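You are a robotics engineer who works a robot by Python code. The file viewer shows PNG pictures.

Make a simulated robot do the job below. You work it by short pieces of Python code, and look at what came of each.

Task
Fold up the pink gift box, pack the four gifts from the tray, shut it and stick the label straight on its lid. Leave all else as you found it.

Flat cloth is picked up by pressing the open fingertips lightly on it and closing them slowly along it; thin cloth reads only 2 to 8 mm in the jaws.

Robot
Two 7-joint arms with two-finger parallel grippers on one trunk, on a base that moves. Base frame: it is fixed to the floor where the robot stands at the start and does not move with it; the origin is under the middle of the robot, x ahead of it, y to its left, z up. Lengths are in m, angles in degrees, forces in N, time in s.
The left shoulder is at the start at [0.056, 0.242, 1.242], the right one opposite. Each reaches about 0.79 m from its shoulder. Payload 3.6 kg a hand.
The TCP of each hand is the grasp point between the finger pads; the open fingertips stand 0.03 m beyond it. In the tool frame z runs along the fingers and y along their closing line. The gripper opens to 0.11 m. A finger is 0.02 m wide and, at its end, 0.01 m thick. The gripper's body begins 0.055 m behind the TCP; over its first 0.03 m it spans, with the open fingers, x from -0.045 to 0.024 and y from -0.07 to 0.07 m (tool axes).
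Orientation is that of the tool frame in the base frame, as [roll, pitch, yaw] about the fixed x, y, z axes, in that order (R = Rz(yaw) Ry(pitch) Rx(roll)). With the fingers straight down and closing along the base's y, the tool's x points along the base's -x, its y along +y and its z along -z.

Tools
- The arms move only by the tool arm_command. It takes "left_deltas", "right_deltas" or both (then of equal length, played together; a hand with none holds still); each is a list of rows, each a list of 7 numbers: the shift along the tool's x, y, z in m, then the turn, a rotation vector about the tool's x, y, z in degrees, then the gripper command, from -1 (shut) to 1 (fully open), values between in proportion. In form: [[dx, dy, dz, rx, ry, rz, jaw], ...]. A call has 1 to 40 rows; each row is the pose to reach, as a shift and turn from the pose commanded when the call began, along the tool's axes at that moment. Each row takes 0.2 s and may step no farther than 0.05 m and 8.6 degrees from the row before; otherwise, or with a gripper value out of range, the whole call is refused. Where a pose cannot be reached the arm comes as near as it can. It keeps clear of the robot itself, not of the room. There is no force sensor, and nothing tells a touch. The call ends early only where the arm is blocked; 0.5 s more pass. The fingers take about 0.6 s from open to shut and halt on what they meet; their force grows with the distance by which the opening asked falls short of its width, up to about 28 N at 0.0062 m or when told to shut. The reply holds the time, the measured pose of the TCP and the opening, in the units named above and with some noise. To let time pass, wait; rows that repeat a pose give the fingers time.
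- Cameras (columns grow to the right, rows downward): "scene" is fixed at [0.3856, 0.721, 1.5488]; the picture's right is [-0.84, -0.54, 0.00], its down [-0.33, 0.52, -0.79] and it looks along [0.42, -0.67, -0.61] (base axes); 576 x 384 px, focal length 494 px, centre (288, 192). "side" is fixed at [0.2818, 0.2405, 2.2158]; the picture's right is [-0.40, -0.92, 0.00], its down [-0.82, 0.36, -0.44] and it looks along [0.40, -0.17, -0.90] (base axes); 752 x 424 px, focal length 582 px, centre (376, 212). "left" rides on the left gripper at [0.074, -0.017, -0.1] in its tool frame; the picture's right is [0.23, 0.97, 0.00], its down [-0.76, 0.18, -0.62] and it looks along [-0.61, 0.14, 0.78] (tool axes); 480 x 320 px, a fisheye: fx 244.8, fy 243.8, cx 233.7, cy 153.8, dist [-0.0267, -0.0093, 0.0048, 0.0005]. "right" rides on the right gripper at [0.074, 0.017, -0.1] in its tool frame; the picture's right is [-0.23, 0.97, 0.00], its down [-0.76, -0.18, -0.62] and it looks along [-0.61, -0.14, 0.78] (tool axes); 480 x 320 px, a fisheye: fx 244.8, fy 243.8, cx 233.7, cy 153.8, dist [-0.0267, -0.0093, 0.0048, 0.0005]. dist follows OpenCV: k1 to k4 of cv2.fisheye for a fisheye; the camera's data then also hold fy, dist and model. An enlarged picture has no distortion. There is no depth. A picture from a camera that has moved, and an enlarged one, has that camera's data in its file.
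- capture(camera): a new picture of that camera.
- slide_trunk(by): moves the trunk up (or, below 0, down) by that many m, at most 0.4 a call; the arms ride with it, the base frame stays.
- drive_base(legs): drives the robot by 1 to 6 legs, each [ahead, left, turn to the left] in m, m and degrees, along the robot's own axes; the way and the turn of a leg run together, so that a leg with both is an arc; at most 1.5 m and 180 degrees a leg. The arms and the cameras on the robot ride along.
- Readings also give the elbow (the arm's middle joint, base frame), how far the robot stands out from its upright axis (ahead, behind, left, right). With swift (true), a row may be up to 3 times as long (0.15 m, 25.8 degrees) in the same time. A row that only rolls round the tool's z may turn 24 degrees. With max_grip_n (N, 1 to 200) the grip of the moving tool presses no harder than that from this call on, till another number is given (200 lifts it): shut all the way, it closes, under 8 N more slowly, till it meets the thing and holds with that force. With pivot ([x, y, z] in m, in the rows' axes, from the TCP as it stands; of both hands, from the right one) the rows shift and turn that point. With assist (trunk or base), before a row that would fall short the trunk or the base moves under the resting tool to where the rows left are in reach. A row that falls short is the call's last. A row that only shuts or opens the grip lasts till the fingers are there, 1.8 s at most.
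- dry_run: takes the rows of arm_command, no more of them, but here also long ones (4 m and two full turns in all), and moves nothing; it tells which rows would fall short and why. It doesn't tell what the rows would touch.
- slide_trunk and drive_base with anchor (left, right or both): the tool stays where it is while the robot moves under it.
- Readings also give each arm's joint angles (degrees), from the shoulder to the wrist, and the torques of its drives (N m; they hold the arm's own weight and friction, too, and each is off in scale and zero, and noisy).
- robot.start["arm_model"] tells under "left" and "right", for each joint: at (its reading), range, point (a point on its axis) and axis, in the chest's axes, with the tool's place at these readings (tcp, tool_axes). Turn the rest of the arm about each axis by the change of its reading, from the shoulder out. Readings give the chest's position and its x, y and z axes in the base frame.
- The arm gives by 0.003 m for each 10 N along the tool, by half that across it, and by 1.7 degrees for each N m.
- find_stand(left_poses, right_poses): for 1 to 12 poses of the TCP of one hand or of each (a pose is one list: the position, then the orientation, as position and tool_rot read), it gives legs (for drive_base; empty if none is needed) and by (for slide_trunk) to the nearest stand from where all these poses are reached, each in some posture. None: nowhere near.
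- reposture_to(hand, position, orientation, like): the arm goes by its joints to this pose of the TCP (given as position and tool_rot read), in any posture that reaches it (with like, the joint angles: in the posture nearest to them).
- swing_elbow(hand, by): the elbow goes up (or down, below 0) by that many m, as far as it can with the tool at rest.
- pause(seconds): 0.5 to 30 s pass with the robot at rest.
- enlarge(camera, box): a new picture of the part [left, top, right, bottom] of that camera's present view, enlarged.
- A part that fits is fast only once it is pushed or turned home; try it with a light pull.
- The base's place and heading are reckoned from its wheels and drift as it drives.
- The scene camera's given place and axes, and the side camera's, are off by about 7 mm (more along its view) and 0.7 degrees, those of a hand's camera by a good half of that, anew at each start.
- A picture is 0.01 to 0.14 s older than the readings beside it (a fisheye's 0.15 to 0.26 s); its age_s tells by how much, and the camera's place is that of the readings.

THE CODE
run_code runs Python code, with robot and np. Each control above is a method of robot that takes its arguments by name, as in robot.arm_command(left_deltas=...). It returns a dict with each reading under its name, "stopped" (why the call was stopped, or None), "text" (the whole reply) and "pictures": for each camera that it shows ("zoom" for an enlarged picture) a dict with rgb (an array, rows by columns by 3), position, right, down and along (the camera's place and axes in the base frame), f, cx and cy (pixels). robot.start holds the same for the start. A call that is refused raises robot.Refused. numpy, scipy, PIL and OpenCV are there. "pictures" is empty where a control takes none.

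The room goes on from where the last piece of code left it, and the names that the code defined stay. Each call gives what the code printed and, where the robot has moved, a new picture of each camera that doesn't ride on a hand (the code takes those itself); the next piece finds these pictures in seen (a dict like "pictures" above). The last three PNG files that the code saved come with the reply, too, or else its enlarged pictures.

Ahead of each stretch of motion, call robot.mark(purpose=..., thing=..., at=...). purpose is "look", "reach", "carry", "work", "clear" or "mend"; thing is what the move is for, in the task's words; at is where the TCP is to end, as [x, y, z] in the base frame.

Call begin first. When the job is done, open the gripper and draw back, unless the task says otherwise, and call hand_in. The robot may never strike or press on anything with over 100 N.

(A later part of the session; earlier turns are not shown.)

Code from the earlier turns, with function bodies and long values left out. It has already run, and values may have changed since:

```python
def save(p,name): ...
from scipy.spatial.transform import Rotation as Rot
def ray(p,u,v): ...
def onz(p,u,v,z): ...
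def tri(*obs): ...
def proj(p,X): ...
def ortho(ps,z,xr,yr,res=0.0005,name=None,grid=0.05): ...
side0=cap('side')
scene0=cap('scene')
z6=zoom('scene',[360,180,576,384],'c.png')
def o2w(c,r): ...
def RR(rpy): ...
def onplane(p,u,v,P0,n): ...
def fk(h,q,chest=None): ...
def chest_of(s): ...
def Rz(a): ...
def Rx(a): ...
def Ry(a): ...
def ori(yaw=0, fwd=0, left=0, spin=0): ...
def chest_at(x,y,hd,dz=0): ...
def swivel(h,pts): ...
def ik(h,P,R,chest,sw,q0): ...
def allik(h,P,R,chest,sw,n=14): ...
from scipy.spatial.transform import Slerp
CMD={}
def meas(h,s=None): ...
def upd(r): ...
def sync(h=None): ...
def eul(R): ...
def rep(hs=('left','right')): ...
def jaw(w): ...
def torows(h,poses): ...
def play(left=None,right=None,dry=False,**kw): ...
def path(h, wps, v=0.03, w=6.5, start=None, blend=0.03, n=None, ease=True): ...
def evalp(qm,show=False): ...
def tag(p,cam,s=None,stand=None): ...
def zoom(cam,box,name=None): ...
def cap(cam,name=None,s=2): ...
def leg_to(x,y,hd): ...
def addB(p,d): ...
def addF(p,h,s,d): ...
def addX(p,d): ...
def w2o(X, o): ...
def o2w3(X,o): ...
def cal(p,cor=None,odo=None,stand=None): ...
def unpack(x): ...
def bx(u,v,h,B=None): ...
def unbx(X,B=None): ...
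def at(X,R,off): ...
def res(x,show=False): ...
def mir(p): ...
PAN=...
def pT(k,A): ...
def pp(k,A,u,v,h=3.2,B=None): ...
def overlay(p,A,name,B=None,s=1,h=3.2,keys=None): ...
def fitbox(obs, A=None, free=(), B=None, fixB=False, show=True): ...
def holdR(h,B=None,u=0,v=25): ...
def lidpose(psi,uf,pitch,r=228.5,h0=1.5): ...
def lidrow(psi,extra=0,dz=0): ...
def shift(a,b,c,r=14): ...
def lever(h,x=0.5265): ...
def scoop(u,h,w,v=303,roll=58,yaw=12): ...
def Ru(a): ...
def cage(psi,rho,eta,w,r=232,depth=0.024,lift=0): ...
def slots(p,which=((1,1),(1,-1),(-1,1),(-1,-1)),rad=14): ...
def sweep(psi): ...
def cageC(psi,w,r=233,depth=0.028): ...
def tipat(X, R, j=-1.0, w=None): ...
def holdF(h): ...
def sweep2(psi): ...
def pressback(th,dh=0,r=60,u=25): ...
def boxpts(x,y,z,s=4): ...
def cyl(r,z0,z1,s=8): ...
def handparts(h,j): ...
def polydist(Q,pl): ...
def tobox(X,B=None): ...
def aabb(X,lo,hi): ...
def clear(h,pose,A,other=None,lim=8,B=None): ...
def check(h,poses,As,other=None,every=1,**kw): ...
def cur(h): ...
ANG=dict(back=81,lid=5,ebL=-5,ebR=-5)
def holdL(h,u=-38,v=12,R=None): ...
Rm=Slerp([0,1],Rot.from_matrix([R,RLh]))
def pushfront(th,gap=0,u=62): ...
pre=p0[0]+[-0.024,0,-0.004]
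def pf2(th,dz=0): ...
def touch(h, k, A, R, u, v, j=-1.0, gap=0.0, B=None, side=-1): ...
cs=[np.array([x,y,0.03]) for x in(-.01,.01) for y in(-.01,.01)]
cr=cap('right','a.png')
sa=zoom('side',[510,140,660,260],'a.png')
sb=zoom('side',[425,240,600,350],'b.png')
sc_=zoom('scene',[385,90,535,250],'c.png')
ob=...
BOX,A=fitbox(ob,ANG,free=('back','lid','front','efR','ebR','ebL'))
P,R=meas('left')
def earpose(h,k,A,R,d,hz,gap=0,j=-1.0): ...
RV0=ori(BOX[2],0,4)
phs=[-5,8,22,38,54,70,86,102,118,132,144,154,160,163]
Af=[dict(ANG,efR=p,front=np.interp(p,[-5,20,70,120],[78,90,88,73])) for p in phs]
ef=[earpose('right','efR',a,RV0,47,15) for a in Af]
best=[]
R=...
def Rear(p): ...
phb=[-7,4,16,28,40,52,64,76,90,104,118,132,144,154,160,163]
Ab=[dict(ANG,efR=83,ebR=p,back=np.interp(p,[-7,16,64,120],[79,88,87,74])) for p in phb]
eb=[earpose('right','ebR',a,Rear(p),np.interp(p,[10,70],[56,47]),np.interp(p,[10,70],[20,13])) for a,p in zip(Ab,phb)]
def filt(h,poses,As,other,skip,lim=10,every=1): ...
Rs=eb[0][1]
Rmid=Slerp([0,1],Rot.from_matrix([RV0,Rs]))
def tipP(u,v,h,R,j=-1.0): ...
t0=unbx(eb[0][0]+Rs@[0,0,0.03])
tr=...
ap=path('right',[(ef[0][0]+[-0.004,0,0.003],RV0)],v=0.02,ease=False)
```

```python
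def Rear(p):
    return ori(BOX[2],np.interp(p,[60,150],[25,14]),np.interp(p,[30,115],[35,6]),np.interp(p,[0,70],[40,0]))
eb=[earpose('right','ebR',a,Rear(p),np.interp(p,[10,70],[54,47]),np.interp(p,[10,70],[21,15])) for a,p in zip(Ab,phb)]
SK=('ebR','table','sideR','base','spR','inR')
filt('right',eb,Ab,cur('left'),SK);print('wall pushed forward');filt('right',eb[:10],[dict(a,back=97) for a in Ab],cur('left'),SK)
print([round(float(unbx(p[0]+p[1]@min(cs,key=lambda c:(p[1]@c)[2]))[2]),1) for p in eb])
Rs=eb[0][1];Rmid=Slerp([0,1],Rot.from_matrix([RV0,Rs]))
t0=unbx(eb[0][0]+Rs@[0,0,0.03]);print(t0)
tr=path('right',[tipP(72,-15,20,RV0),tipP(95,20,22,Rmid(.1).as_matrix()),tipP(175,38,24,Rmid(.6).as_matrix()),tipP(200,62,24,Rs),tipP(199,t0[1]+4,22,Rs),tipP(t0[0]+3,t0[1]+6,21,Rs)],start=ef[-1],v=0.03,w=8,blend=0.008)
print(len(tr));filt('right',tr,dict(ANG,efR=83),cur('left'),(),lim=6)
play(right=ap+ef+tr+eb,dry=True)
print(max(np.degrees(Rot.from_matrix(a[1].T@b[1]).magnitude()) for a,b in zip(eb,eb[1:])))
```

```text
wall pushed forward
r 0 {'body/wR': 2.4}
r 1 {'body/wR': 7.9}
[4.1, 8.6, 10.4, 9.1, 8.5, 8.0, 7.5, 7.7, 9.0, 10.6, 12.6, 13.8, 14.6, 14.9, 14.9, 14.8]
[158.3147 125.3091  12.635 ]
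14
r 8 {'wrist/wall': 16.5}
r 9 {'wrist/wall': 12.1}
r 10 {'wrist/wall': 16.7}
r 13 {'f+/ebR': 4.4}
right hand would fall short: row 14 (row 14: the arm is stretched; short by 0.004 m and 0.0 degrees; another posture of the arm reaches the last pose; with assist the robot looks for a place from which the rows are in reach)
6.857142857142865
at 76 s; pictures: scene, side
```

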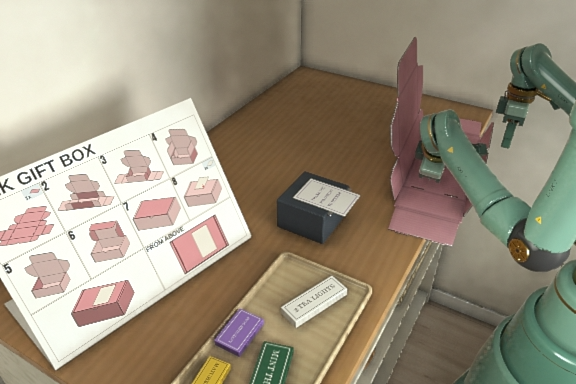

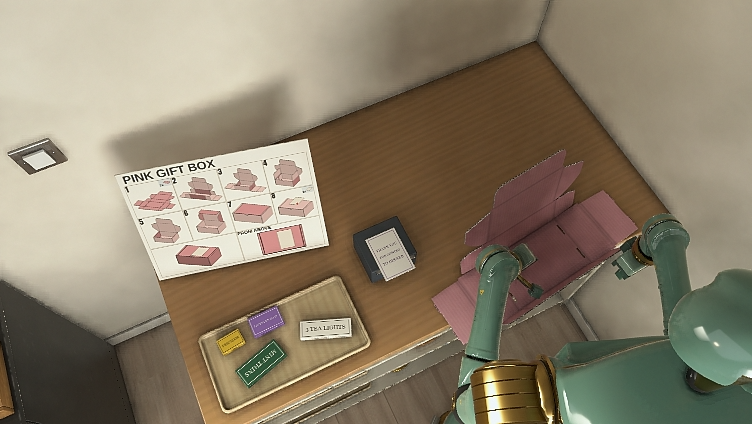

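```python
def vline(p,u,v):
    o,d=ray(cal(p),u,v);return o[:2],d[:2]/np.linalg.norm(d[:2])
o1,d1=vline(scene0,302.5,30);o2,d2=vline(side0,545,15);t=np.linalg.solve(np.c_[d1,-d2],o2-o1);print('room corner',o1+d1*t[0])
print('baseboard',onz(cal(tag(z6,'scene')),301,228,0),onz(cal(z6),575,342,0))
eb=[earpose('right','ebR',a,Rear(p),np.interp(p,[10,70],[57,47]),np.interp(p,[-7,30,70],[34,24,15])) for a,p in zip(Ab,phb)]
filt('right',eb,Ab,cur('left'),SK);print('wall pushed forward');filt('right',eb[:10],[dict(a,back=97) for a in Ab],cur('left'),SK)
Rs=eb[0][1];t0=unbx(eb[0][0]+Rs@[0,0,0.03]);print(t0)
Rs2=ori(BOX[2],25,29,40);Rmid=Slerp([0,1],Rot.from_matrix([RV0,Rs2]))
tr=path('right',[tipP(72,-15,20,RV0),tipP(95,20,24,Rmid(.15).as_matrix()),tipP(170,40,32,Rmid(.7).as_matrix()),tipP(196,66,36,Rs2),tipP(190,t0[1]-4,34,Rs2),tipP(t0[0]+4,t0[1]+4,t0[2]+2,Rs)],start=ef[-1],v=0.03,w=8,blend=0.008)
print(len(tr));filt('right',tr,dict(ANG,efR=83),cur('left'),(),lim=6)
play(right=ap+ef+tr+eb,dry=True);play(right=tr[-5:]+eb,dry=True)
```

```text
room corner [ 1.203  -0.6791]
baseboard [ 0.5954 -0.6947 -0.    ] [ 0.0616 -0.7018 -0.    ]
wall pushed forward
r 0 {'body/wR': -1.1}
r 1 {'body/wR': 5.5}
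[161.8287 123.9206  26.4685]
12
r 8 {'f+/ebR': 5.8}
r 11 {'f+/ebR': 4.3}
every row is in reach
every row is in reach
at 76 s; pictures: scene, side
```

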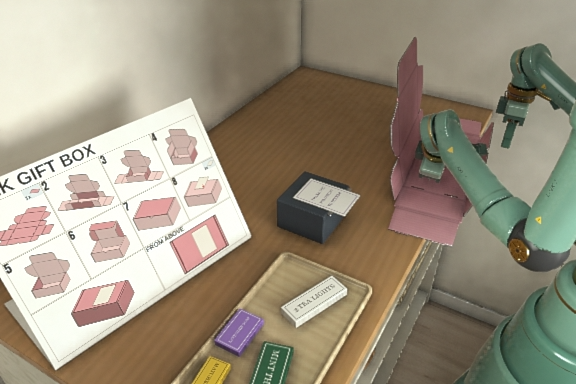

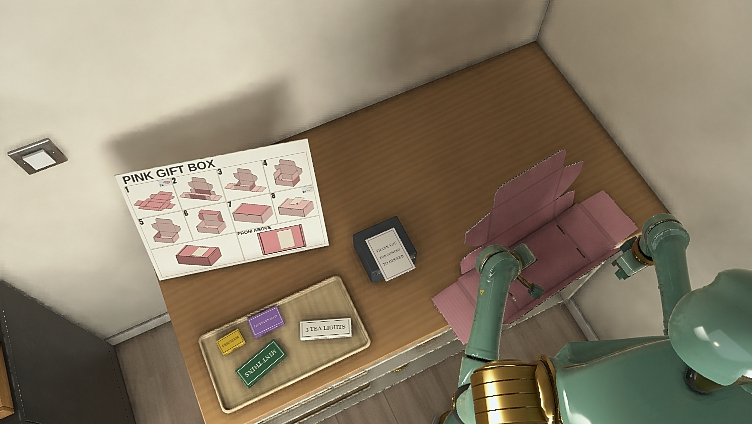

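```python
robot.mark(purpose='work',thing='right front ear of the pink gift box',at=list(map(float,ef[-1][0])))
play(right=ap+ef+[ef[-1]]*2);rep(['right'])
c1=cap('right','a.png');overlay(c1,Af[-1],'a.png',s=2,keys=['front','efR','base','sideR'],h=0)
robot.mark(purpose='reach',thing='right back ear of the pink gift box',at=list(map(float,tr[-1][0])))
play(right=tr);rep(['right'])
cr=cap('right');overlay(cr,dict(ANG,efR=83),'b.png',s=2)
sa=zoom('side',[510,140,660,290]);overlay(sa,dict(ANG,efR=83),'c.png')
```

```text
right P [ 0.5551 -0.4039  0.909 ] err mm [-1.6  0.7  0.3] rot err [-0.2 -0.1  0.1] open 0.0 
    q [  20.   -8.  -22.   94.   63. -148.   56.] elb [0.2809, -0.4305, 1.0123] tq [10.84, -6.97, -0.4, 4.01, 0.32, 0.01, 0.04]
right P [ 0.7344 -0.4878  0.9107] err mm [-1.5  1.  -0. ] rot err [-0.4  0.   0. ] open 0.0 
    q [ 53.   0. -12.  34.  76. -87. -38.] elb [0.397, -0.5266, 1.117] tq [22.56, -1.35, 1.41, 4.1, 0.38, 0.16, -0.08]
at 83 s; pictures: scene, side, a.png, b.png, c.png
```

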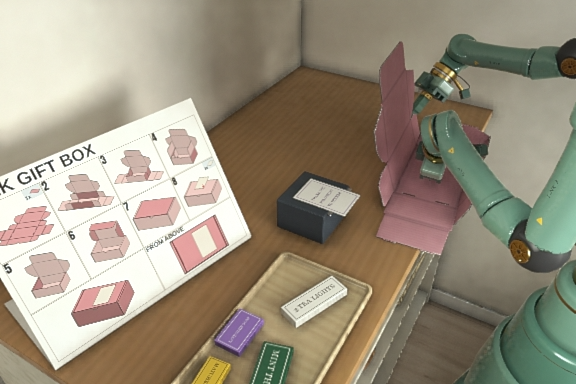

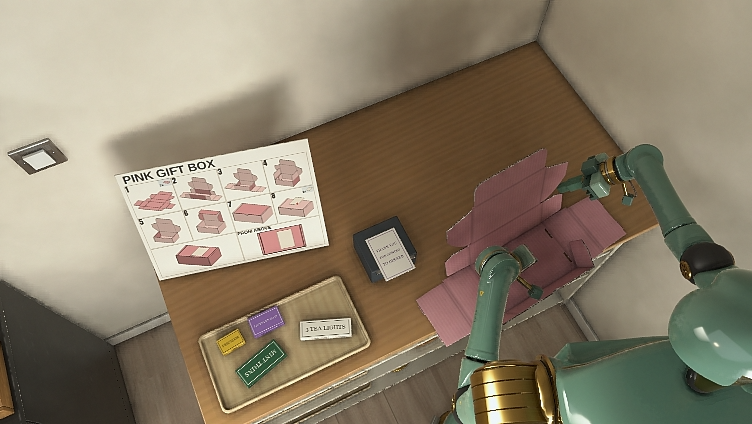

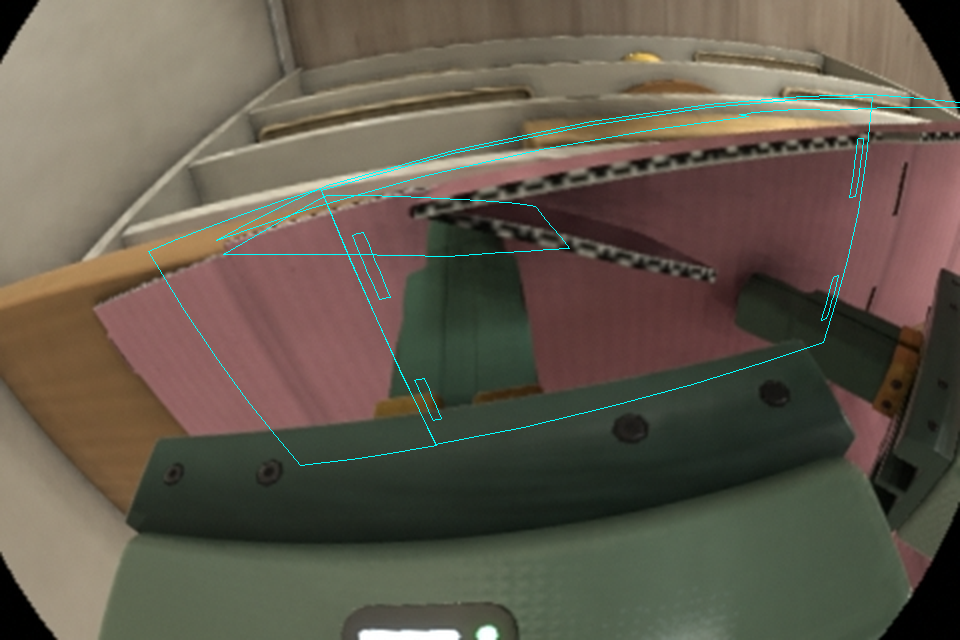

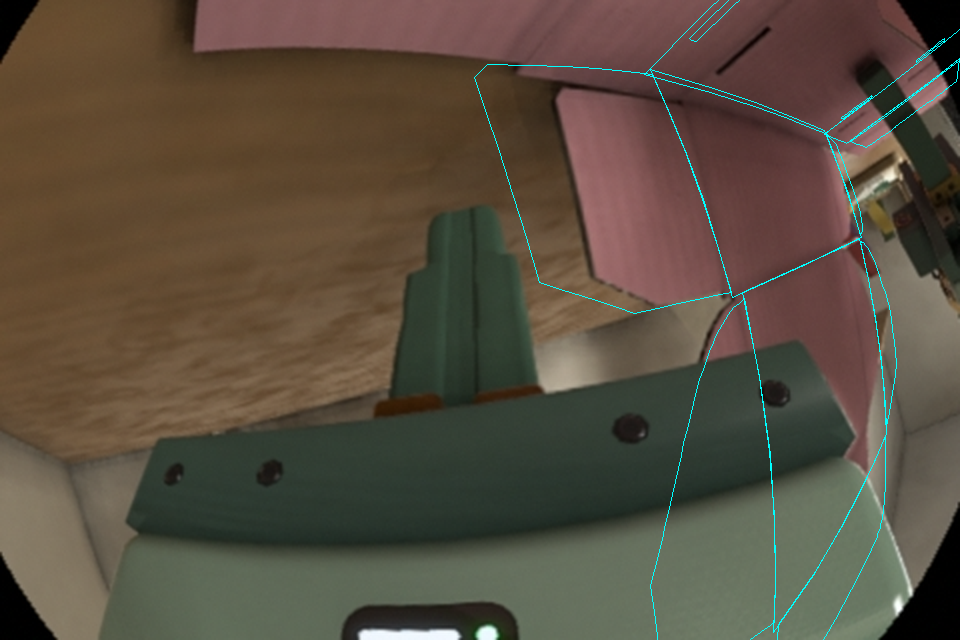

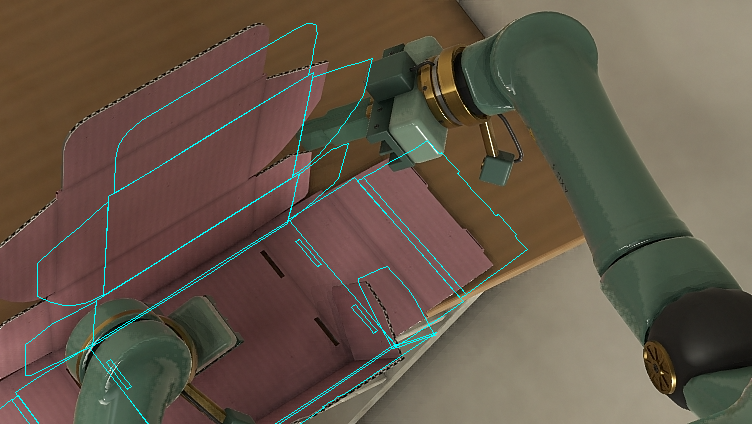

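```python
sa=zoom('side',[520,180,646,290],'a.png');sb=zoom('side',[405,230,580,355],'b.png');cl=cap('left','c.png');rep(['left'])
```

```text
left P [ 0.5974 -0.2696  0.8917] err mm [-1.5  4.   4.3] rot err [-0.1 -0.2  0.1] open 0.0 
    q [  4.   1. -15. 108.  54. -98.  74.] elb [0.344, 0.0006, 0.989] tq [6.29, -1.63, -2.24, 4.24, 0.06, -0.04, 0.04]
at 83 s; pictures: a.png, b.png, c.png
```

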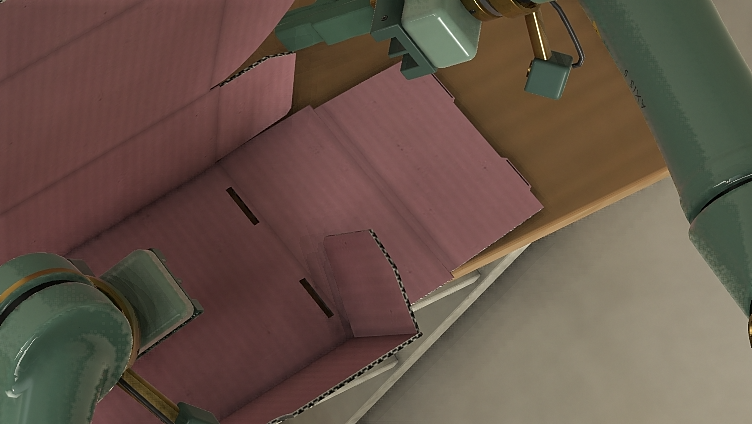

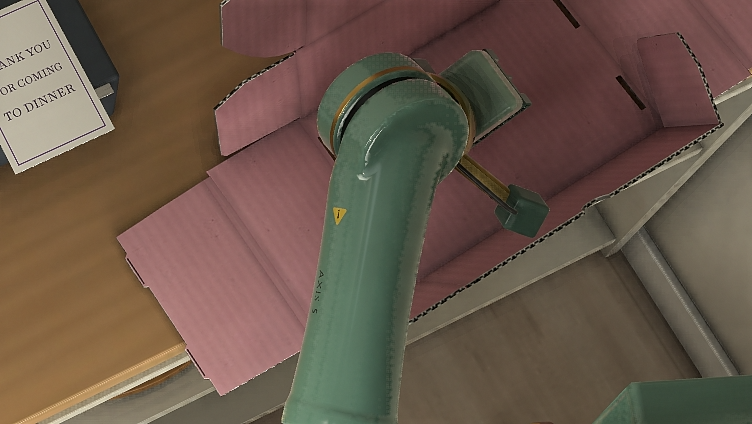

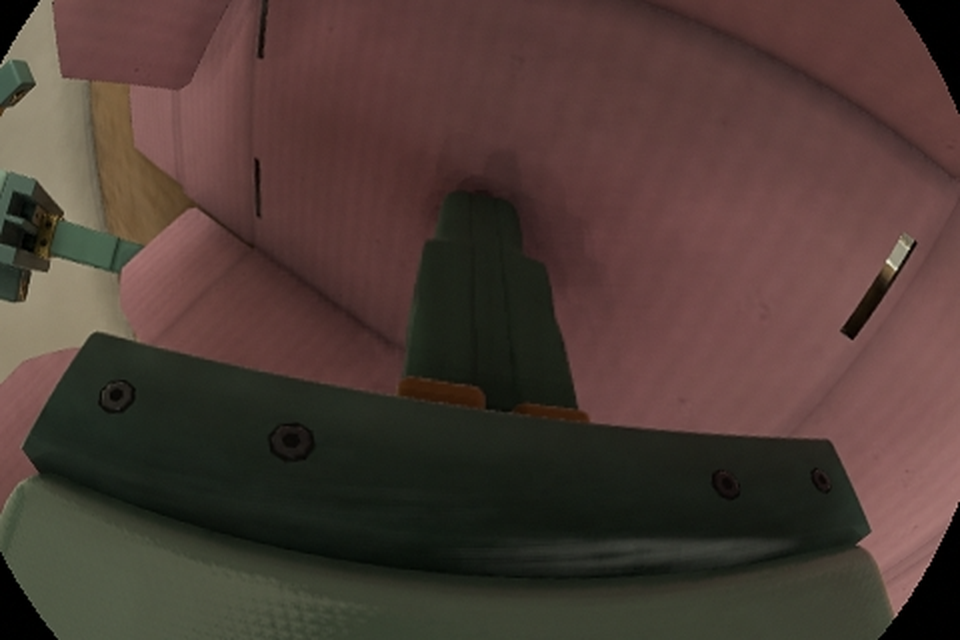

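```python
ob=[(sa,'inR',(274,-65.5),(543,207)),(sa,'base',(106.7,37.6),(242.5,206)),(sa,'base',(106.7,-37.6),(316.5,298)),(sa,'ebR',(176.9,131.3),(296,55)),(sa,'front',(110.1,-149),(416,334)),(sa,'efR',(176.9,-131.3),(370,231)),(sa,'efR',(176.9,-78.6),(323,243)),(sa,'back',(110.1,149),(219,86)),
(sb,'inL',(-274,65.5),(117,237)),(sb,'inL',(-274,-65.5),(223,396)),(sb,'ebL',(-176.9,131.3),(217,110)),(sb,'front',(-11,-149),(583,206)),(sb,'wL',(-170.7,210.3),(223,47)),
(cl,'base',(-106.7,-37.6),(439,143)),(cl,'base',(106.7,37.6),(128.5,94)),(cl,'efR',(176.9,-131.3),(31,38)),(cl,'efR',(176.9,-78.6),(96,39)),(cr,'ebR',(176.9,131.3),(297,137)),(cr,'inR',(274,65.5),(97,26)),(cr,'base',(106.7,37.6),(372,25.5))]
BOX,A=fitbox(ob,dict(ANG,efR=85),free=('back','lid','front','efR','ebR','ebL'),B=BOX+[0,0.03,0])
ANG.update(A);overlay(sa,ANG,'a.png');overlay(cr,ANG,'b.png',s=2)
P,R=meas('left');print('L tip',unbx(P+R@[0,0,0.03]));P,R=meas('right');print('R tip',unbx(P+R@[0,0,0.03]))
ob=[(c1,'front',(110.1,-149,1.6),(205,105.5)),(c1,'efR',(176.9,-131.3,1.6),(358,137.5)),(c1,'inR',(274,-65.5),(47,154)),(c1,'base',(-106.7,-37.6),(450.5,94))]
fitbox(ob,dict(ANG,efR=150),free=('front','efR'));
```

```text
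box [ 0.6003 -0.2912  7.4682] {'back': 70.3, 'lid': 7.7, 'front': 69.4, 'efR': 78.0, 'ebR': -3.3, 'ebL': -3.5} res [ 0.7 -0.   0.6 -0.2  0.3 -0.5 -0.3 -1.3  2.2 -2.2 -1.9 -0.1  0.7 -3.2  0.1 -0.1 -0.1  0.4 -1.1  0.  -1.   0.7 -0.4  2.4 -0.2  0.2 -0.9  0.2 -0.9 -1.3  0.3
  0.1 -5.3  3.6  2.1 -0.   0.9 -2.5  1.3 -0.1]
L tip [-4.9635  1.1541  6.9151]
R tip [196.6118 119.7329  28.3093]
box [ 0.6    -0.2903  7.8099] {'front': 69.4, 'efR': 154.4} res [ 0.9 -0.1 -1.  -0.2  0.2 -0.1 -0.6 -0.2]
at 83 s; pictures: a.png, b.png
```

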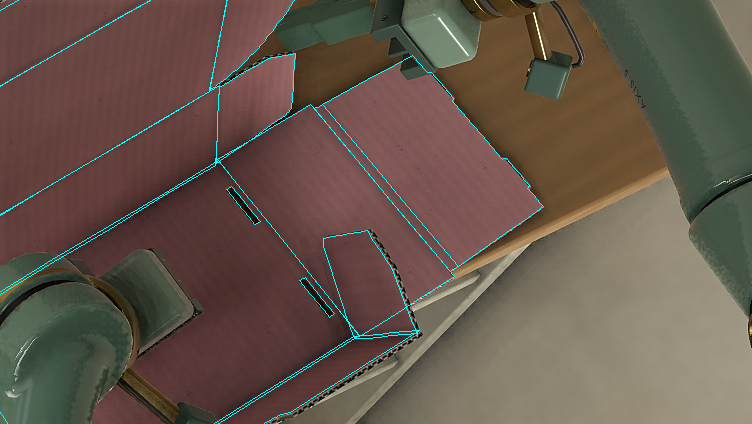

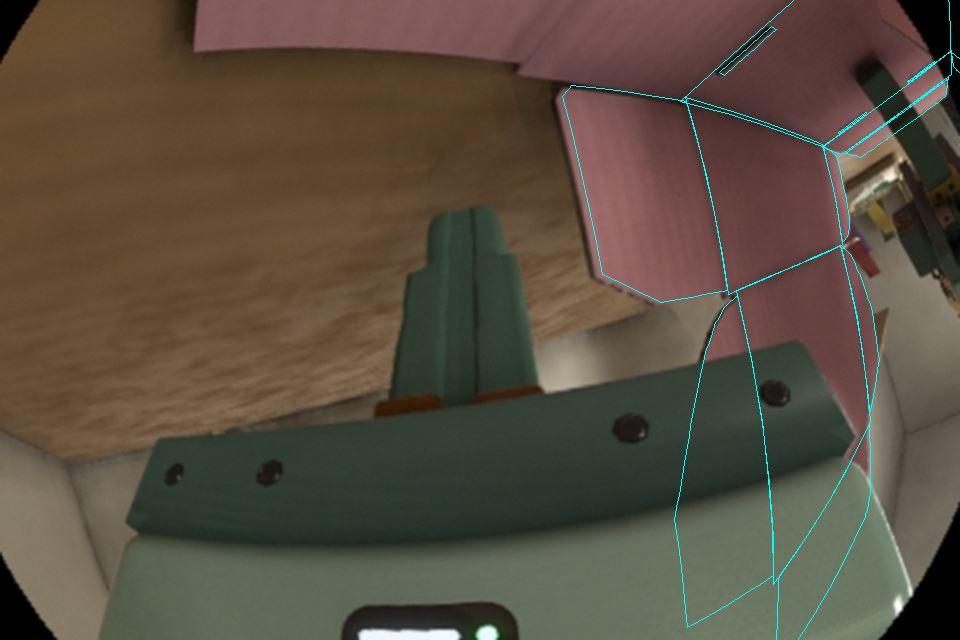

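```python
ANG.update(back=72,lid=5,ebR=-4,ebL=-4)
phb=[-4,6,18,30,42,54,66,78,91,104,118,132,144,154,160,164]
Ab=[dict(ANG,ebR=p,back=np.interp(p,[-4,18,54,110],[73,84,82,68])) for p in phb]
eb=[earpose('right','ebR',a,Rear(p),np.interp(p,[10,50,110],[57,52,42]),np.interp(p,[-4,30,70,130],[30,24,16,11])) for a,p in zip(Ab,phb)]
filt('right',eb,Ab,cur('left'),SK);print('wall pushed forward');filt('right',eb[:10],[dict(a,back=92) for a in Ab],cur('left'),SK)
print([round(float(unbx(p[0]+p[1]@min(cs,key=lambda c:(p[1]@c)[2]))[2]),1) for p in eb])
print([unbx(p[0]+p[1]@[0,0,0.03]).round() for p in eb[::3]])
t0=unbx(eb[0][0]+eb[0][1]@[0,0,0.03])
ap=path('right',[tipP(t0[0]+14,t0[1]+5,t0[2]+2,eb[0][1]),tipP(t0[0]+2,t0[1]+3,t0[2],eb[0][1])],v=0.018,ease=False,blend=0.002);filt('right',ap,ANG,cur('left'),())
play(right=ap+eb,dry=True)
```

```text
r 8 {'body/efR': 8.7}
r 13 {'body/other': 22.4}
r 14 {'body/other': 19.2}
r 15 {'body/other': 17.5}
wall pushed forward
r 0 {'body/wR': 0.2}
r 8 {'body/efR': 8.7}
[10.0, 13.3, 14.9, 12.8, 11.2, 9.6, 8.0, 7.8, 8.3, 9.2, 10.3, 10.6, 11.5, 11.8, 11.8, 11.8]
[array([164., 122.,  19.]), array([167.,  63.,  22.]), array([144.,  35.,  16.]), array([112.,  29.,  14.]), array([84., 39., 15.]), array([73., 53., 15.])]
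r 1 {'f+/ebR': 2.7}
every row is in reach
at 83 s; pictures: scene, side
```

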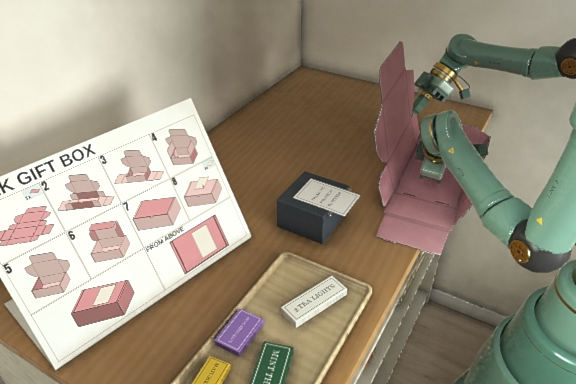

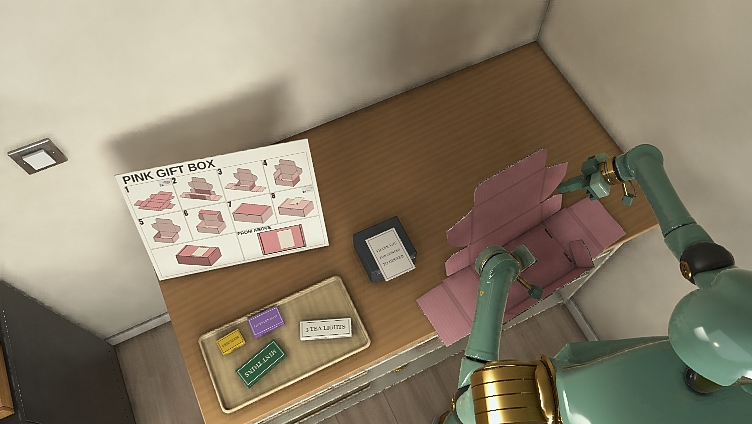

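```python
def dense(ps,k=2,start=None):
    out=[]
    for a,b in zip(([start] if start else [])+ps,ps if start else ps[1:]):
        sl=Slerp([0,1],Rot.from_matrix([a[1],b[1]]))
        for t in np.arange(1,k+1)/k: out.append((a[0]+(b[0]-a[0])*t,sl(t).as_matrix(),a[2]+(b[2]-a[2])*t))
    return out
robot.mark(purpose='work',thing='right back ear of the pink gift box',at=list(map(float,eb[-1][0])))
play(right=ap+[eb[0]]+dense(eb[:3])+eb[3:8]);rep()
cl=cap('left');overlay(cl,Ab[7],'a.png',s=2)
sa=zoom('side',[490,140,640,290]);overlay(sa,Ab[7],'c.png')
```

```text
left P [ 0.5974 -0.2698  0.8917] err mm [-1.5  3.8  4.3] rot err [-0.1 -0.2  0.1] open 0.0 
    q [  4.   1. -15. 108.  54. -98.  74.] elb [0.344, 0.0006, 0.989] tq [5.66, -1.62, -1.81, 4.44, 0.14, -0.15, 0.07]
right P [ 0.6355 -0.4266  0.9023] err mm [-1.6  2.6  1.4] rot err [-0.3 -0.2  0.1] open 0.0 
    q [  24.    1.  -19.   86.   59. -102.   29.] elb [0.285, -0.4845, 1.0173] tq [14.79, -3.05, 0.72, 4.03, 0.29, 0.17, 0.0]
at 86 s; pictures: scene, side, a.png, c.png
```

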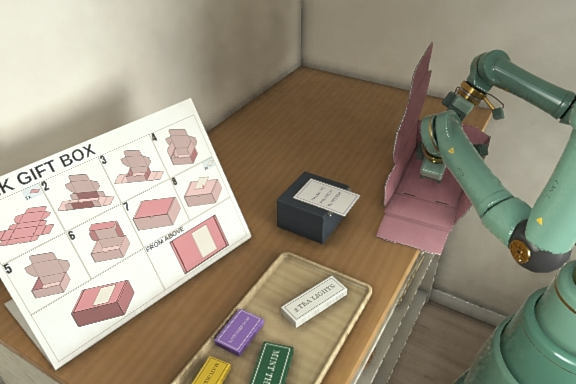

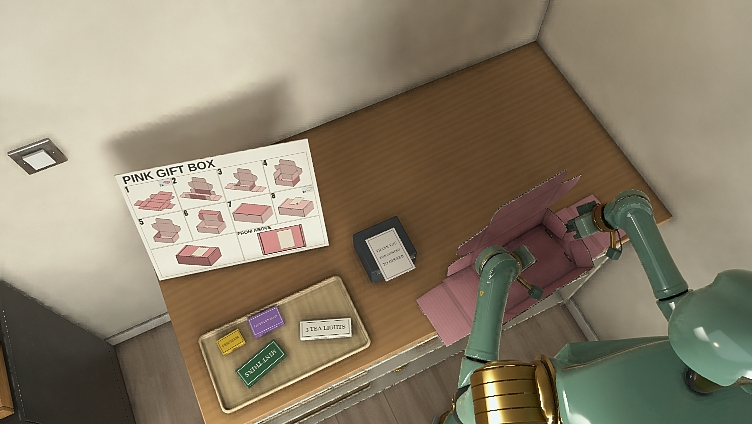

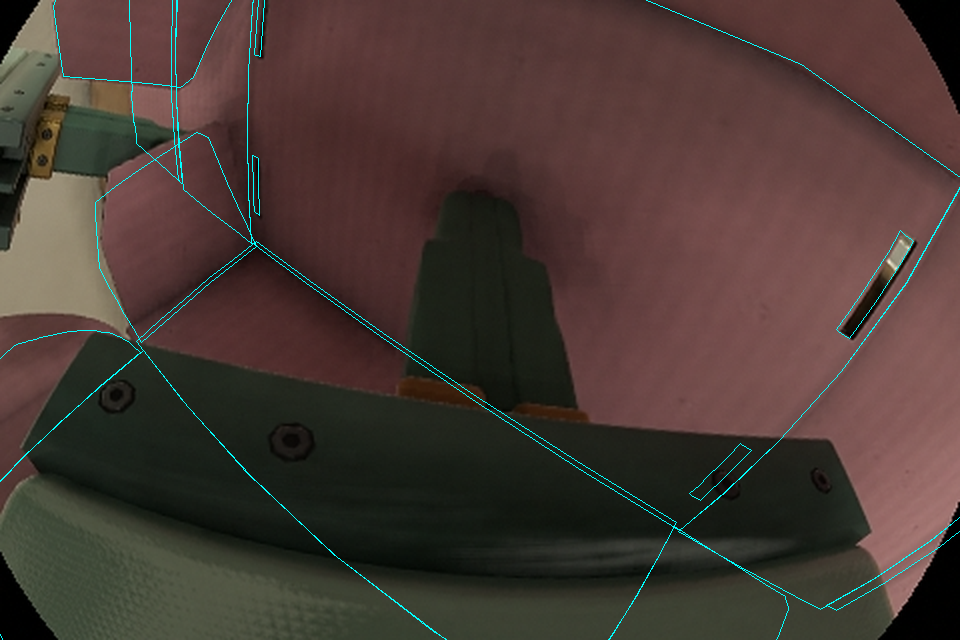

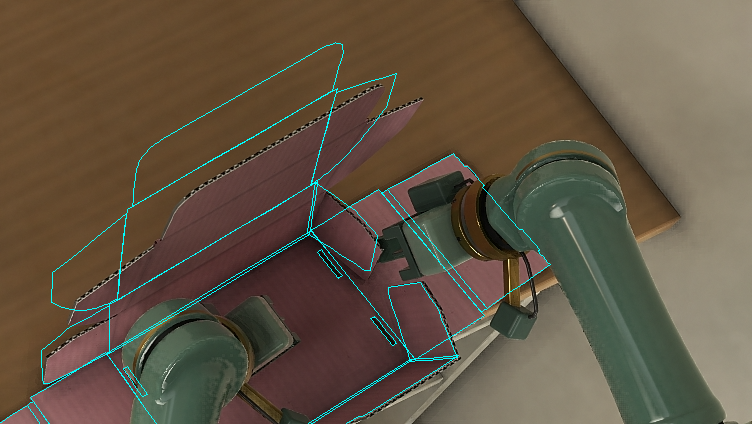

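```python
l5=zoom('left',[40,40,160,160],'a.png')
cr=cap('right','b.png')
```

```text
at 86 s; pictures: a.png, b.png
```

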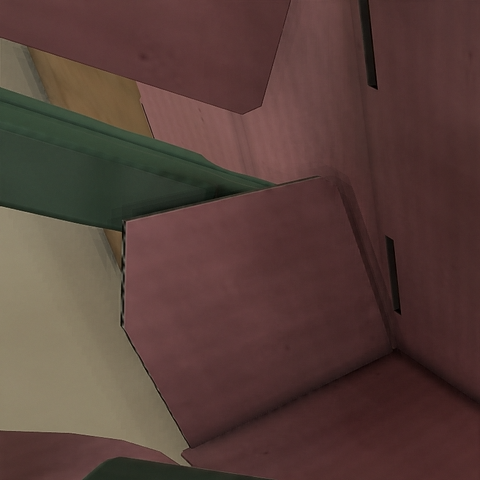

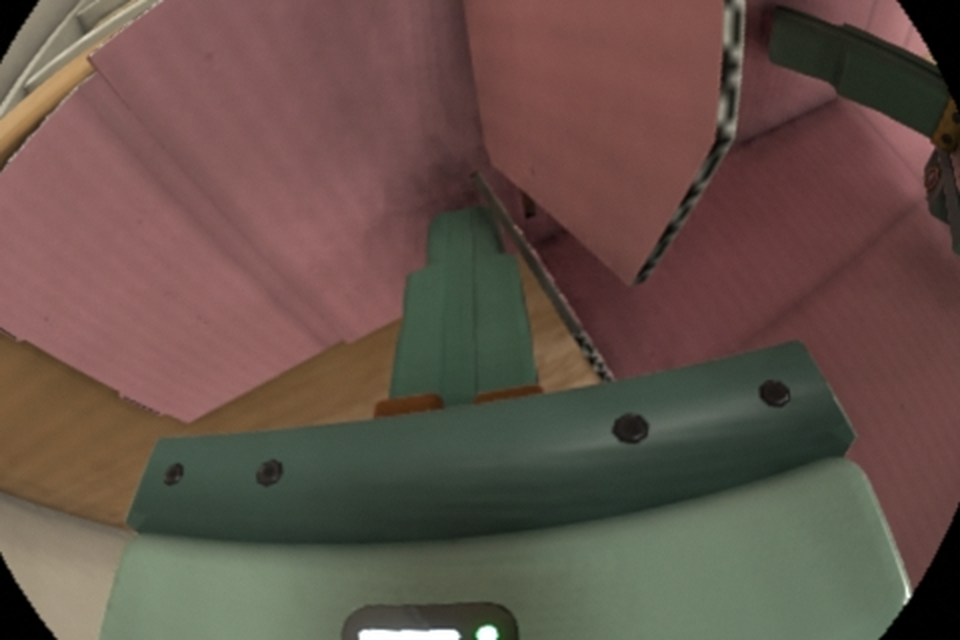

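```python
up=lambda p,dz:(p[0]+[0,0,dz/1000],p[1],p[2])
rows=dense([up(eb[8],7),up(eb[9],8)],start=cur('right'))+[up(eb[10],6),up(eb[11],3),up(eb[12],1)]+eb[13:]+[eb[-1]]*2
play(right=rows);rep()
cl=cap('left');overlay(cl,Ab[-1],'a.png',s=2)
cr=cap('right');overlay(cr,Ab[-1],'b.png',s=2)
sa=zoom('side',[490,140,640,290]);overlay(sa,Ab[-1],'c.png')
```

```text
left P [ 0.5975 -0.2698  0.8917] err mm [-1.4  3.8  4.3] rot err [-0.1 -0.2  0.1] open 0.0 
    q [  4.   1. -15. 108.  54. -98.  74.] elb [0.344, 0.0006, 0.989] tq [6.13, -1.26, -2.21, 4.13, 0.07, -0.14, 0.06]
right P [ 0.654  -0.3585  0.9033] err mm [-1.2  2.2 -0.9] rot err [-0.1 -0.3  0.1] open 0.0 
    q [  31.   -9.  -30.   77.   46. -109.   41.] elb [0.3295, -0.4399, 1.0425] tq [16.03, -7.28, 0.48, 4.0, 0.05, 0.25, -0.06]
at 88 s; pictures: scene, side, a.png, b.png, c.png
```

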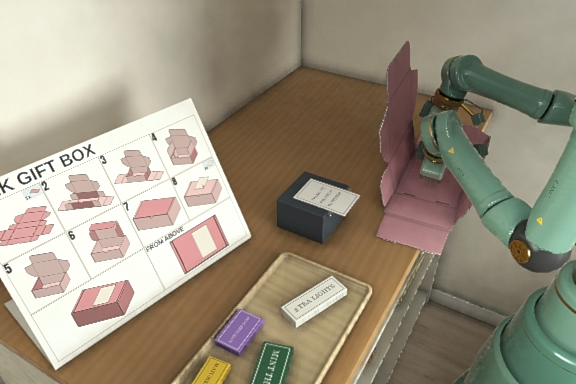

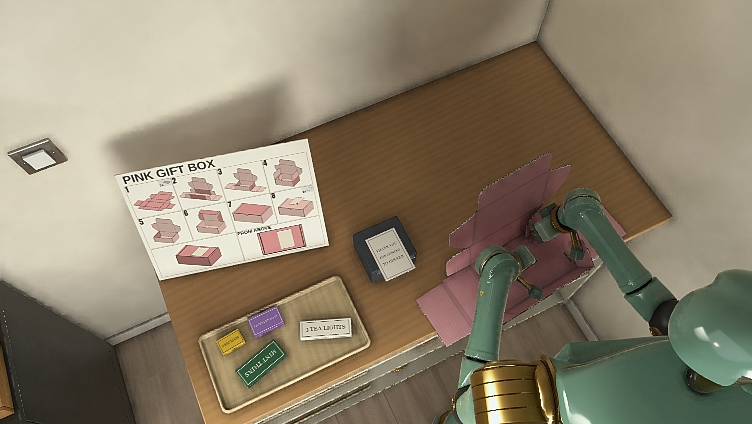

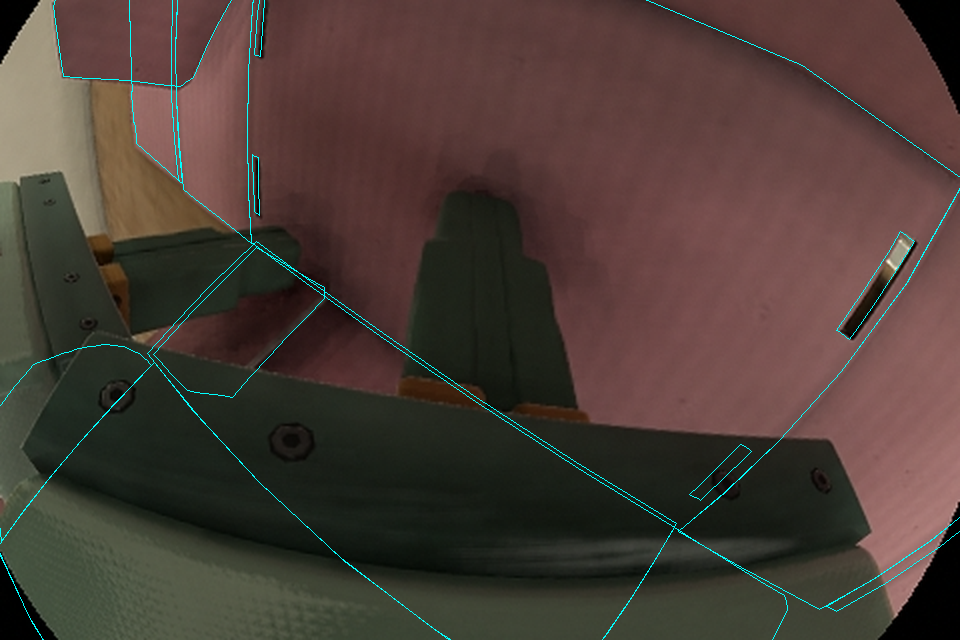

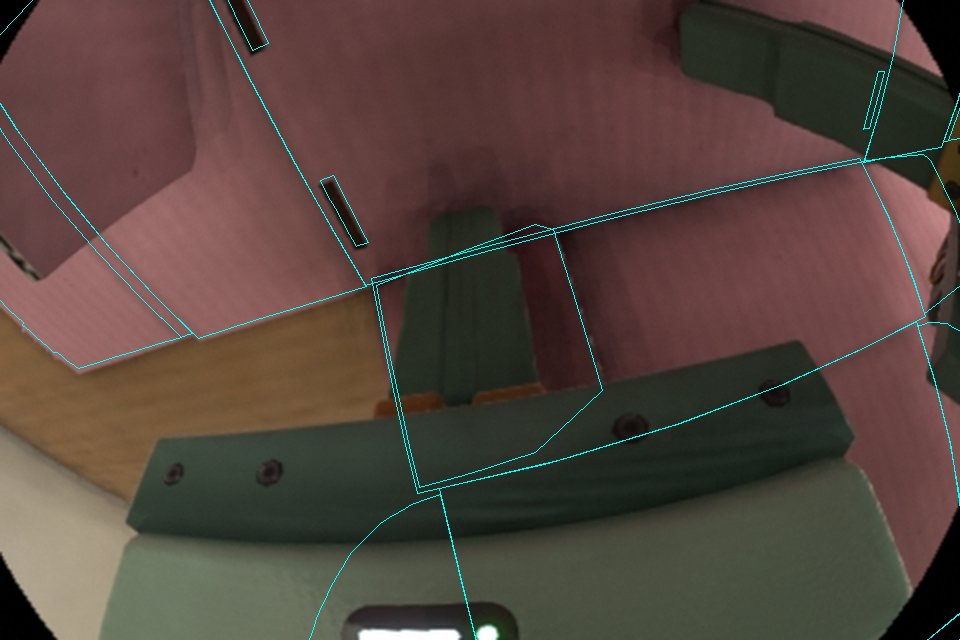

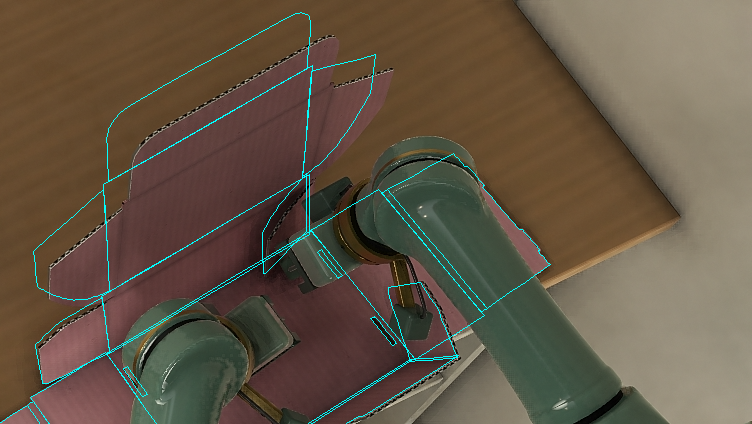

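```python
ANG.update(back=75,lid=4,ebR=84)
def touchf(h,k,A,R,u,v,j,fin,gap=0.0):
    # like touch, with one named finger; its tip's middle goes over (u,v)
    w=(j+1)*0.055;g=1 if fin=='f+' else -1
    Rk,t=pT(k,A);X=pp(k,A,u,v,1.6);n=pp(k,A,u,v,1001.6)-X;P=at(X,R,[0,g*(w/2+0.005),0.03])
    Q=(tobox(P+handparts(h,j)[fin]@R.T)-t)@Rk;Q0=Q.copy();Q0[:,2]=1.6;m=polydist(Q0,PAN[k][3])<0.5
    return P-n*(Q[m,2].max()+gap)/1000,R,j
def sideplan(h,u0=172):
    n='R' if h=='right' else 'L';s=1 if n=='R' else -1;fi,fo=('f+','f-') if s==1 else('f-','f+');out=[];As=[]
    for th in(0,4,10,18,27,37,47,57,66,74,81,86,89):
        A=dict(ANG,**{'side'+n:th});e=np.interp(th,[60,89],[0,1])
        for k in('ef'+n,'eb'+n): A[k]=A[k]+(90-A[k])*e*(A[k]>45)
        R=ori(BOX[2]+s*8,np.interp(th,[10,89],[60,20]),s*np.interp(th,[10,89],[0,14]))
        r=np.interp(th,[10,30,80],[u0-113,75,128]);v=np.interp(th,[0,4,18,60,89],[-70,-70,-58,-42,-22])
        out.append(touchf(h,('side' if r<72 else 'in')+n,A,R,s*(113.1+r),v,-1.0,fi) if not 60<r<100 else
            min((touchf(h,k+n,A,R,s*(113.1+r),v,-1.0,fi) for k in(('side',) if r<74 else('side','in') if r<90 else('in',))),key=lambda p:p[0][2]));As.append(A)
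    return out,As
def rollpose(h,beta,d=52,gap=1.5,side=90,v=None,w=None):
    n='R' if h=='right' else 'L';s=1 if n=='R' else -1;fi,fo=('f+','f-') if s==1 else('f-','f+')
    A=dict(ANG,**{'side'+n:side,'sp'+n:beta/2*np.interp(beta,[90,180],[1,0.75]),'ef'+n:90,'eb'+n:90});A['in'+n]=beta-A['sp'+n]
    R=ori(BOX[2]+s*np.interp(beta,[0,50],[8,0]),np.interp(beta,[0,70],[20,6]),s*np.interp(beta,[0,50,95,165],[14,22,22,0]))
    v=np.interp(beta,[0,70],[-22,-4]) if v is None else v
    f=lambda w:touchf(h,'in'+n,A,R,s*(198.3+d),v,jaw(w/1000),fi)
    if w is None:
        for w in range(100,5,-1):
            p=f(w);U=tobox(p[0]+handparts(h,p[2])[fo]@R.T);m=U[:,2]<82
            if m.any() and (s*U[m,0]).min()<114.7+gap: w+=1;break
    return f(w),A,w
sp,SA=sideplan('right')
filt('right',sp,SA,cur('left'),('sideR','spR','inR'),lim=5)
print([unbx(p[0]+p[1]@[-0.01,0.01,0.03]).round() for p in sp])
ro=[rollpose('right',b,d=np.interp(b,[0,60],[44,52]),w=w) for b,w in((8,4),(20,14),(33,28),(46,42),(59,54),(72,62),(85,64),(98,None),(111,None),(124,None),(137,None),(148,None),(156,None))]
print([r_[2] for r_ in ro]);filt('right',[r_[0] for r_ in ro],[r_[1] for r_ in ro],cur('left'),('inR',),lim=5)
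print([unbx(r_[0][0]).round() for r_ in ro])
```

```text
r 0 {'f+/table': 2.4, 'f-/table': 0.0}
r 1 {'f+/table': 2.3, 'f-/table': 0.0}
r 2 {'f+/table': 0.0, 'f-/table': 0.0}
r 3 {'f+/table': 0.0, 'f-/table': 0.0}
[array([166., -66.,  -5.]), array([167., -66.,  -0.]), array([169., -61.,   3.]), array([177., -53.,   9.]), array([181., -49.,  25.]), array([190., -45.,  37.]), array([192., -40.,  57.]), array([187., -36.,  80.]), array([172., -30., 103.]), array([153., -24., 121.]), array([136., -19., 132.]), array([124., -15., 134.]), array([117., -13., 134.])]
[4, 14, 28, 42, 54, 62, 64, 60, 57, 52, 45, 38, 32]
r 7 {'f-/sideR': 1.5}
r 8 {'f-/sideR': 1.6}
r 9 {'f-/sideR': 1.7}
r 10 {'f-/efR': 4.9, 'f-/sideR': 1.8}
r 11 {'f-/sideR': 2.1}
r 12 {'f-/sideR': 2.1}
[array([128., -28., 158.]), array([123., -23., 157.]), array([118., -19., 152.]), array([113., -15., 143.]), array([108., -11., 131.]), array([105.,  -7., 119.]), array([103.,  -7., 107.]), array([99., -7., 98.]), array([98., -7., 89.]), array([98., -7., 82.]), array([99., -7., 75.]), array([101.,  -7.,  70.]), array([102.,  -7.,  67.])]
at 88 s; pictures: none, as the robot has not moved
```

```python
def sideplan(h,u0=160,v0=-65.5):
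    n='R' if h=='right' else 'L';s=1 if n=='R' else -1;fi='f+' if s==1 else 'f-';out=[];As=[]
    R0=ori(1.8,60,0);c=[-0.01,s*0.01,0.03]
    for hh in(-9,-4,1,7,13,20):
        out.append((at(bx(s*(u0+0.25*max(hh,0)),v0+0.45*max(hh,0),hh),R0,c),R0,-1.0));As.append(dict(ANG,**{'side'+n:max(0,np.degrees(np.arctan2(hh+4+0.26*max(hh,0),u0-113+0.25*max(hh,0))))}))
    for th in(36,46,56,66,74,81,86,89):
        A=dict(ANG,**{'side'+n:th});e=np.interp(th,[60,89],[0,1])
        for k in('ef'+n,'eb'+n): A[k]=A[k]+(90-A[k])*e*(A[k]>45)
        R=ori(np.interp(th,[28,80],[1.8,BOX[2]+s*8]),np.interp(th,[28,89],[60,20]),s*np.interp(th,[28,89],[0,14]))
        r=np.interp(th,[28,46,80],[60,92,128]);v=np.interp(th,[28,60,89],[-58,-42,-22])
        out.append(min((touchf(h,k+n,A,R,s*(113.1+r),v,-1.0,fi) for k in(('side',) if r<74 else('side','in') if r<95 else('in',))),key=lambda p:p[0][2]));As.append(A)
    return out,As
sp,SA=sideplan('right')
filt('right',sp,SA,cur('left'),('sideR','spR','inR'),lim=5)
print([unbx(p[0]+p[1]@[-0.01,0.01,0.03]).round() for p in sp],[round(a['sideR']) for a in SA])
def steps(ps): return round(max(np.linalg.norm(a[0]-b[0]) for a,b in zip(ps,ps[1:])),3),round(max(np.degrees(Rot.from_matrix(a[1].T@b[1]).magnitude()) for a,b in zip(ps,ps[1:])),1)
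Rc=CMD['right'][1];Rm=Slerp([0,1],Rot.from_matrix([Rc,sp[0][1]]))
pre=sp[0][0]+[-0.022,0,0.0]
ex=path('right',[tipP(74,22,22,Rc),tipP(84,5,70,Rc),tipP(120,-20,112,Rm(0.15).as_matrix()),tipP(178,-70,95,Rm(0.5).as_matrix()),tipP(180,-105,30,Rm(0.9).as_matrix()),(pre,sp[0][1]),sp[0]],v=0.03,w=7,blend=0.012)
print(len(ex),steps(ex),steps(sp+[r_[0] for r_ in ro]));filt('right',ex,[dict(ANG,ebR=130)]*2+[ANG],cur('left'),(),lim=6)
play(right=ex+sp,dry=True)
```

```text
Traceback (most recent call last):
  File "code84", line 14, in <module>
    sp,SA=sideplan('right')
          ~~~~~~~~^^^^^^^^^
  File "code84", line 12, in sideplan
    out.append(min((touchf(h,k+n,A,R,s*(113.1+r),v,-1.0,fi) for k in(('side',) if r<74 else('side','in') if r<95 else('in',))),key=lambda p:p[0][2]));As.append(A)
               ~~~^^^^^^^^^^^^^^^^^^^^^^^^^^^^^^^^^^^^^^^^^^^^^^^^^^^^^^^^^^^^^^^^^^^^^^^^^^^^^^^^^^^^^^^^^^^^^^^^^^^^^^^^^^^^^^^^^^^^^^^^^^^^^^^^^^
  File "code84", line 12, in <genexpr>
    out.append(min((touchf(h,k+n,A,R,s*(113.1+r),v,-1.0,fi) for k in(('side',) if r<74 else('side','in') if r<95 else('in',))),key=lambda p:p[0][2]));As.append(A)
                    ~~~~~~^^^^^^^^^^^^^^^^^^^^^^^^^^^^^^^^^
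  File "code83", line 8, in touchf
    return P-n*(Q[m,2].max()+gap)/1000,R,j
                ~~~~~~~~~~^^
ValueError: zero-size array to reduction operation maximum which has no identity
at 88 s; pictures: none, as the robot has not moved
```

```python
def touchf(h,k,A,R,u,v,j,fin,gap=0.0,poly=None):
    w=(j+1)*0.055;g=1 if fin=='f+' else -1
    Rk,t=pT(k,A);X=pp(k,A,u,v,1.6);n=pp(k,A,u,v,1001.6)-X;P=at(X,R,[0,g*(w/2+0.005),0.03])
    Q=(tobox(P+handparts(h,j)[fin]@R.T)-t)@Rk;Q0=Q.copy();Q0[:,2]=1.6;m=polydist(Q0,poly or PAN[k][3])<0.5
    return P-n*(Q[m,2].max()+gap)/1000,R,j
def sideplan(h,u0=160,v0=-65.5):
    n='R' if h=='right' else 'L';s=1 if n=='R' else -1;fi='f+' if s==1 else 'f-';out=[];As=[]
    R0=ori(1.8,60,0);c=[-0.01,s*0.01,0.03];poly=[(s*113.1,-72.5),(s*191.6,-72.5),(s*198,-68.5),(s*274,-65.5),(s*274,65.5),(s*113.1,72.5)]
    for hh in(-9,-4,1,7,13,20):
        out.append((at(bx(s*(u0+0.25*max(hh,0)),v0+0.45*max(hh,0),hh),R0,c),R0,-1.0));As.append(dict(ANG,**{'side'+n:max(0,np.degrees(np.arctan2(hh+4+0.26*max(hh,0),u0-113+0.25*max(hh,0))))}))
    for th in(36,44,52,60,67,74,80,85,89):
        A=dict(ANG,**{'side'+n:th});e=np.interp(th,[60,89],[0,1])
        for k in('ef'+n,'eb'+n): A[k]=A[k]+(90-A[k])*e*(A[k]>45)
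        R=ori(np.interp(th,[28,80],[1.8,BOX[2]+s*8]),np.interp(th,[28,89],[60,20]),s*np.interp(th,[28,89],[0,14]))
        r=np.interp(th,[28,46,80],[60,92,128]);v=np.interp(th,[28,60,89],[-58,-42,-22])
        out.append(touchf(h,'side'+n,A,R,s*(113.1+r),v,-1.0,fi,poly=poly));As.append(A)
    return out,As
sp,SA=sideplan('right')
filt('right',sp,SA,cur('left'),('sideR','spR','inR'),lim=5)
print([unbx(p[0]+p[1]@[-0.01,0.01,0.03]).round() for p in sp],[round(a['sideR']) for a in SA])
def steps(ps): return round(max(np.linalg.norm(a[0]-b[0]) for a,b in zip(ps,ps[1:])),3),round(max(np.degrees(Rot.from_matrix(a[1].T@b[1]).magnitude()) for a,b in zip(ps,ps[1:])),1)
Rc=CMD['right'][1];Rm=Slerp([0,1],Rot.from_matrix([Rc,sp[0][1]]))
pre=sp[0][0]+[-0.022,0,0.0]
ex=path('right',[tipP(74,22,22,Rc),tipP(84,5,70,Rc),tipP(120,-20,112,Rm(0.15).as_matrix()),tipP(178,-70,95,Rm(0.5).as_matrix()),tipP(180,-105,30,Rm(0.9).as_matrix()),(pre,sp[0][1]),sp[0]],v=0.03,w=7,blend=0.012)
print(len(ex),steps(ex),steps(sp+[r_[0] for r_ in ro]));filt('right',ex,[dict(ANG,ebR=130)]*2+[ANG],cur('left'),(),lim=6)
play(right=ex+sp,dry=True)
```

```text
r 2 {'f+/table': 4.8, 'f-/table': 4.8}
[array([160., -65.,  -9.]), array([160., -65.,  -4.]), array([160., -65.,   1.]), array([162., -62.,   7.]), array([163., -60.,  13.]), array([165., -56.,  20.]), array([182., -48.,  35.]), array([191., -43.,  52.]), array([192., -39.,  69.]), array([185., -34.,  88.]), array([172., -29., 105.]), array([154., -24., 121.]), array([139., -20., 131.]), array([126., -16., 133.]), array([117., -13., 134.])] [0, 0, 6, 15, 22, 29, 36, 44, 52, 60, 67, 74, 80, 85, 89]
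15 (np.float64(0.028), np.float64(6.4)) (np.float64(0.027), np.float64(6.1))
r 0 {'f+/ebR': -1.5, 'f-/ebR': -1.6, 'body/other': 17.4}
r 1 {'f+/ebR': 0.2, 'f-/ebR': 5.8, 'body/other': 21.9}
r 14 {'f+/sideR': 4.3, 'f+/table': 5.1, 'f-/sideR': 4.8, 'f-/table': 5.1}
every row is in reach
at 88 s; pictures: scene, side
```

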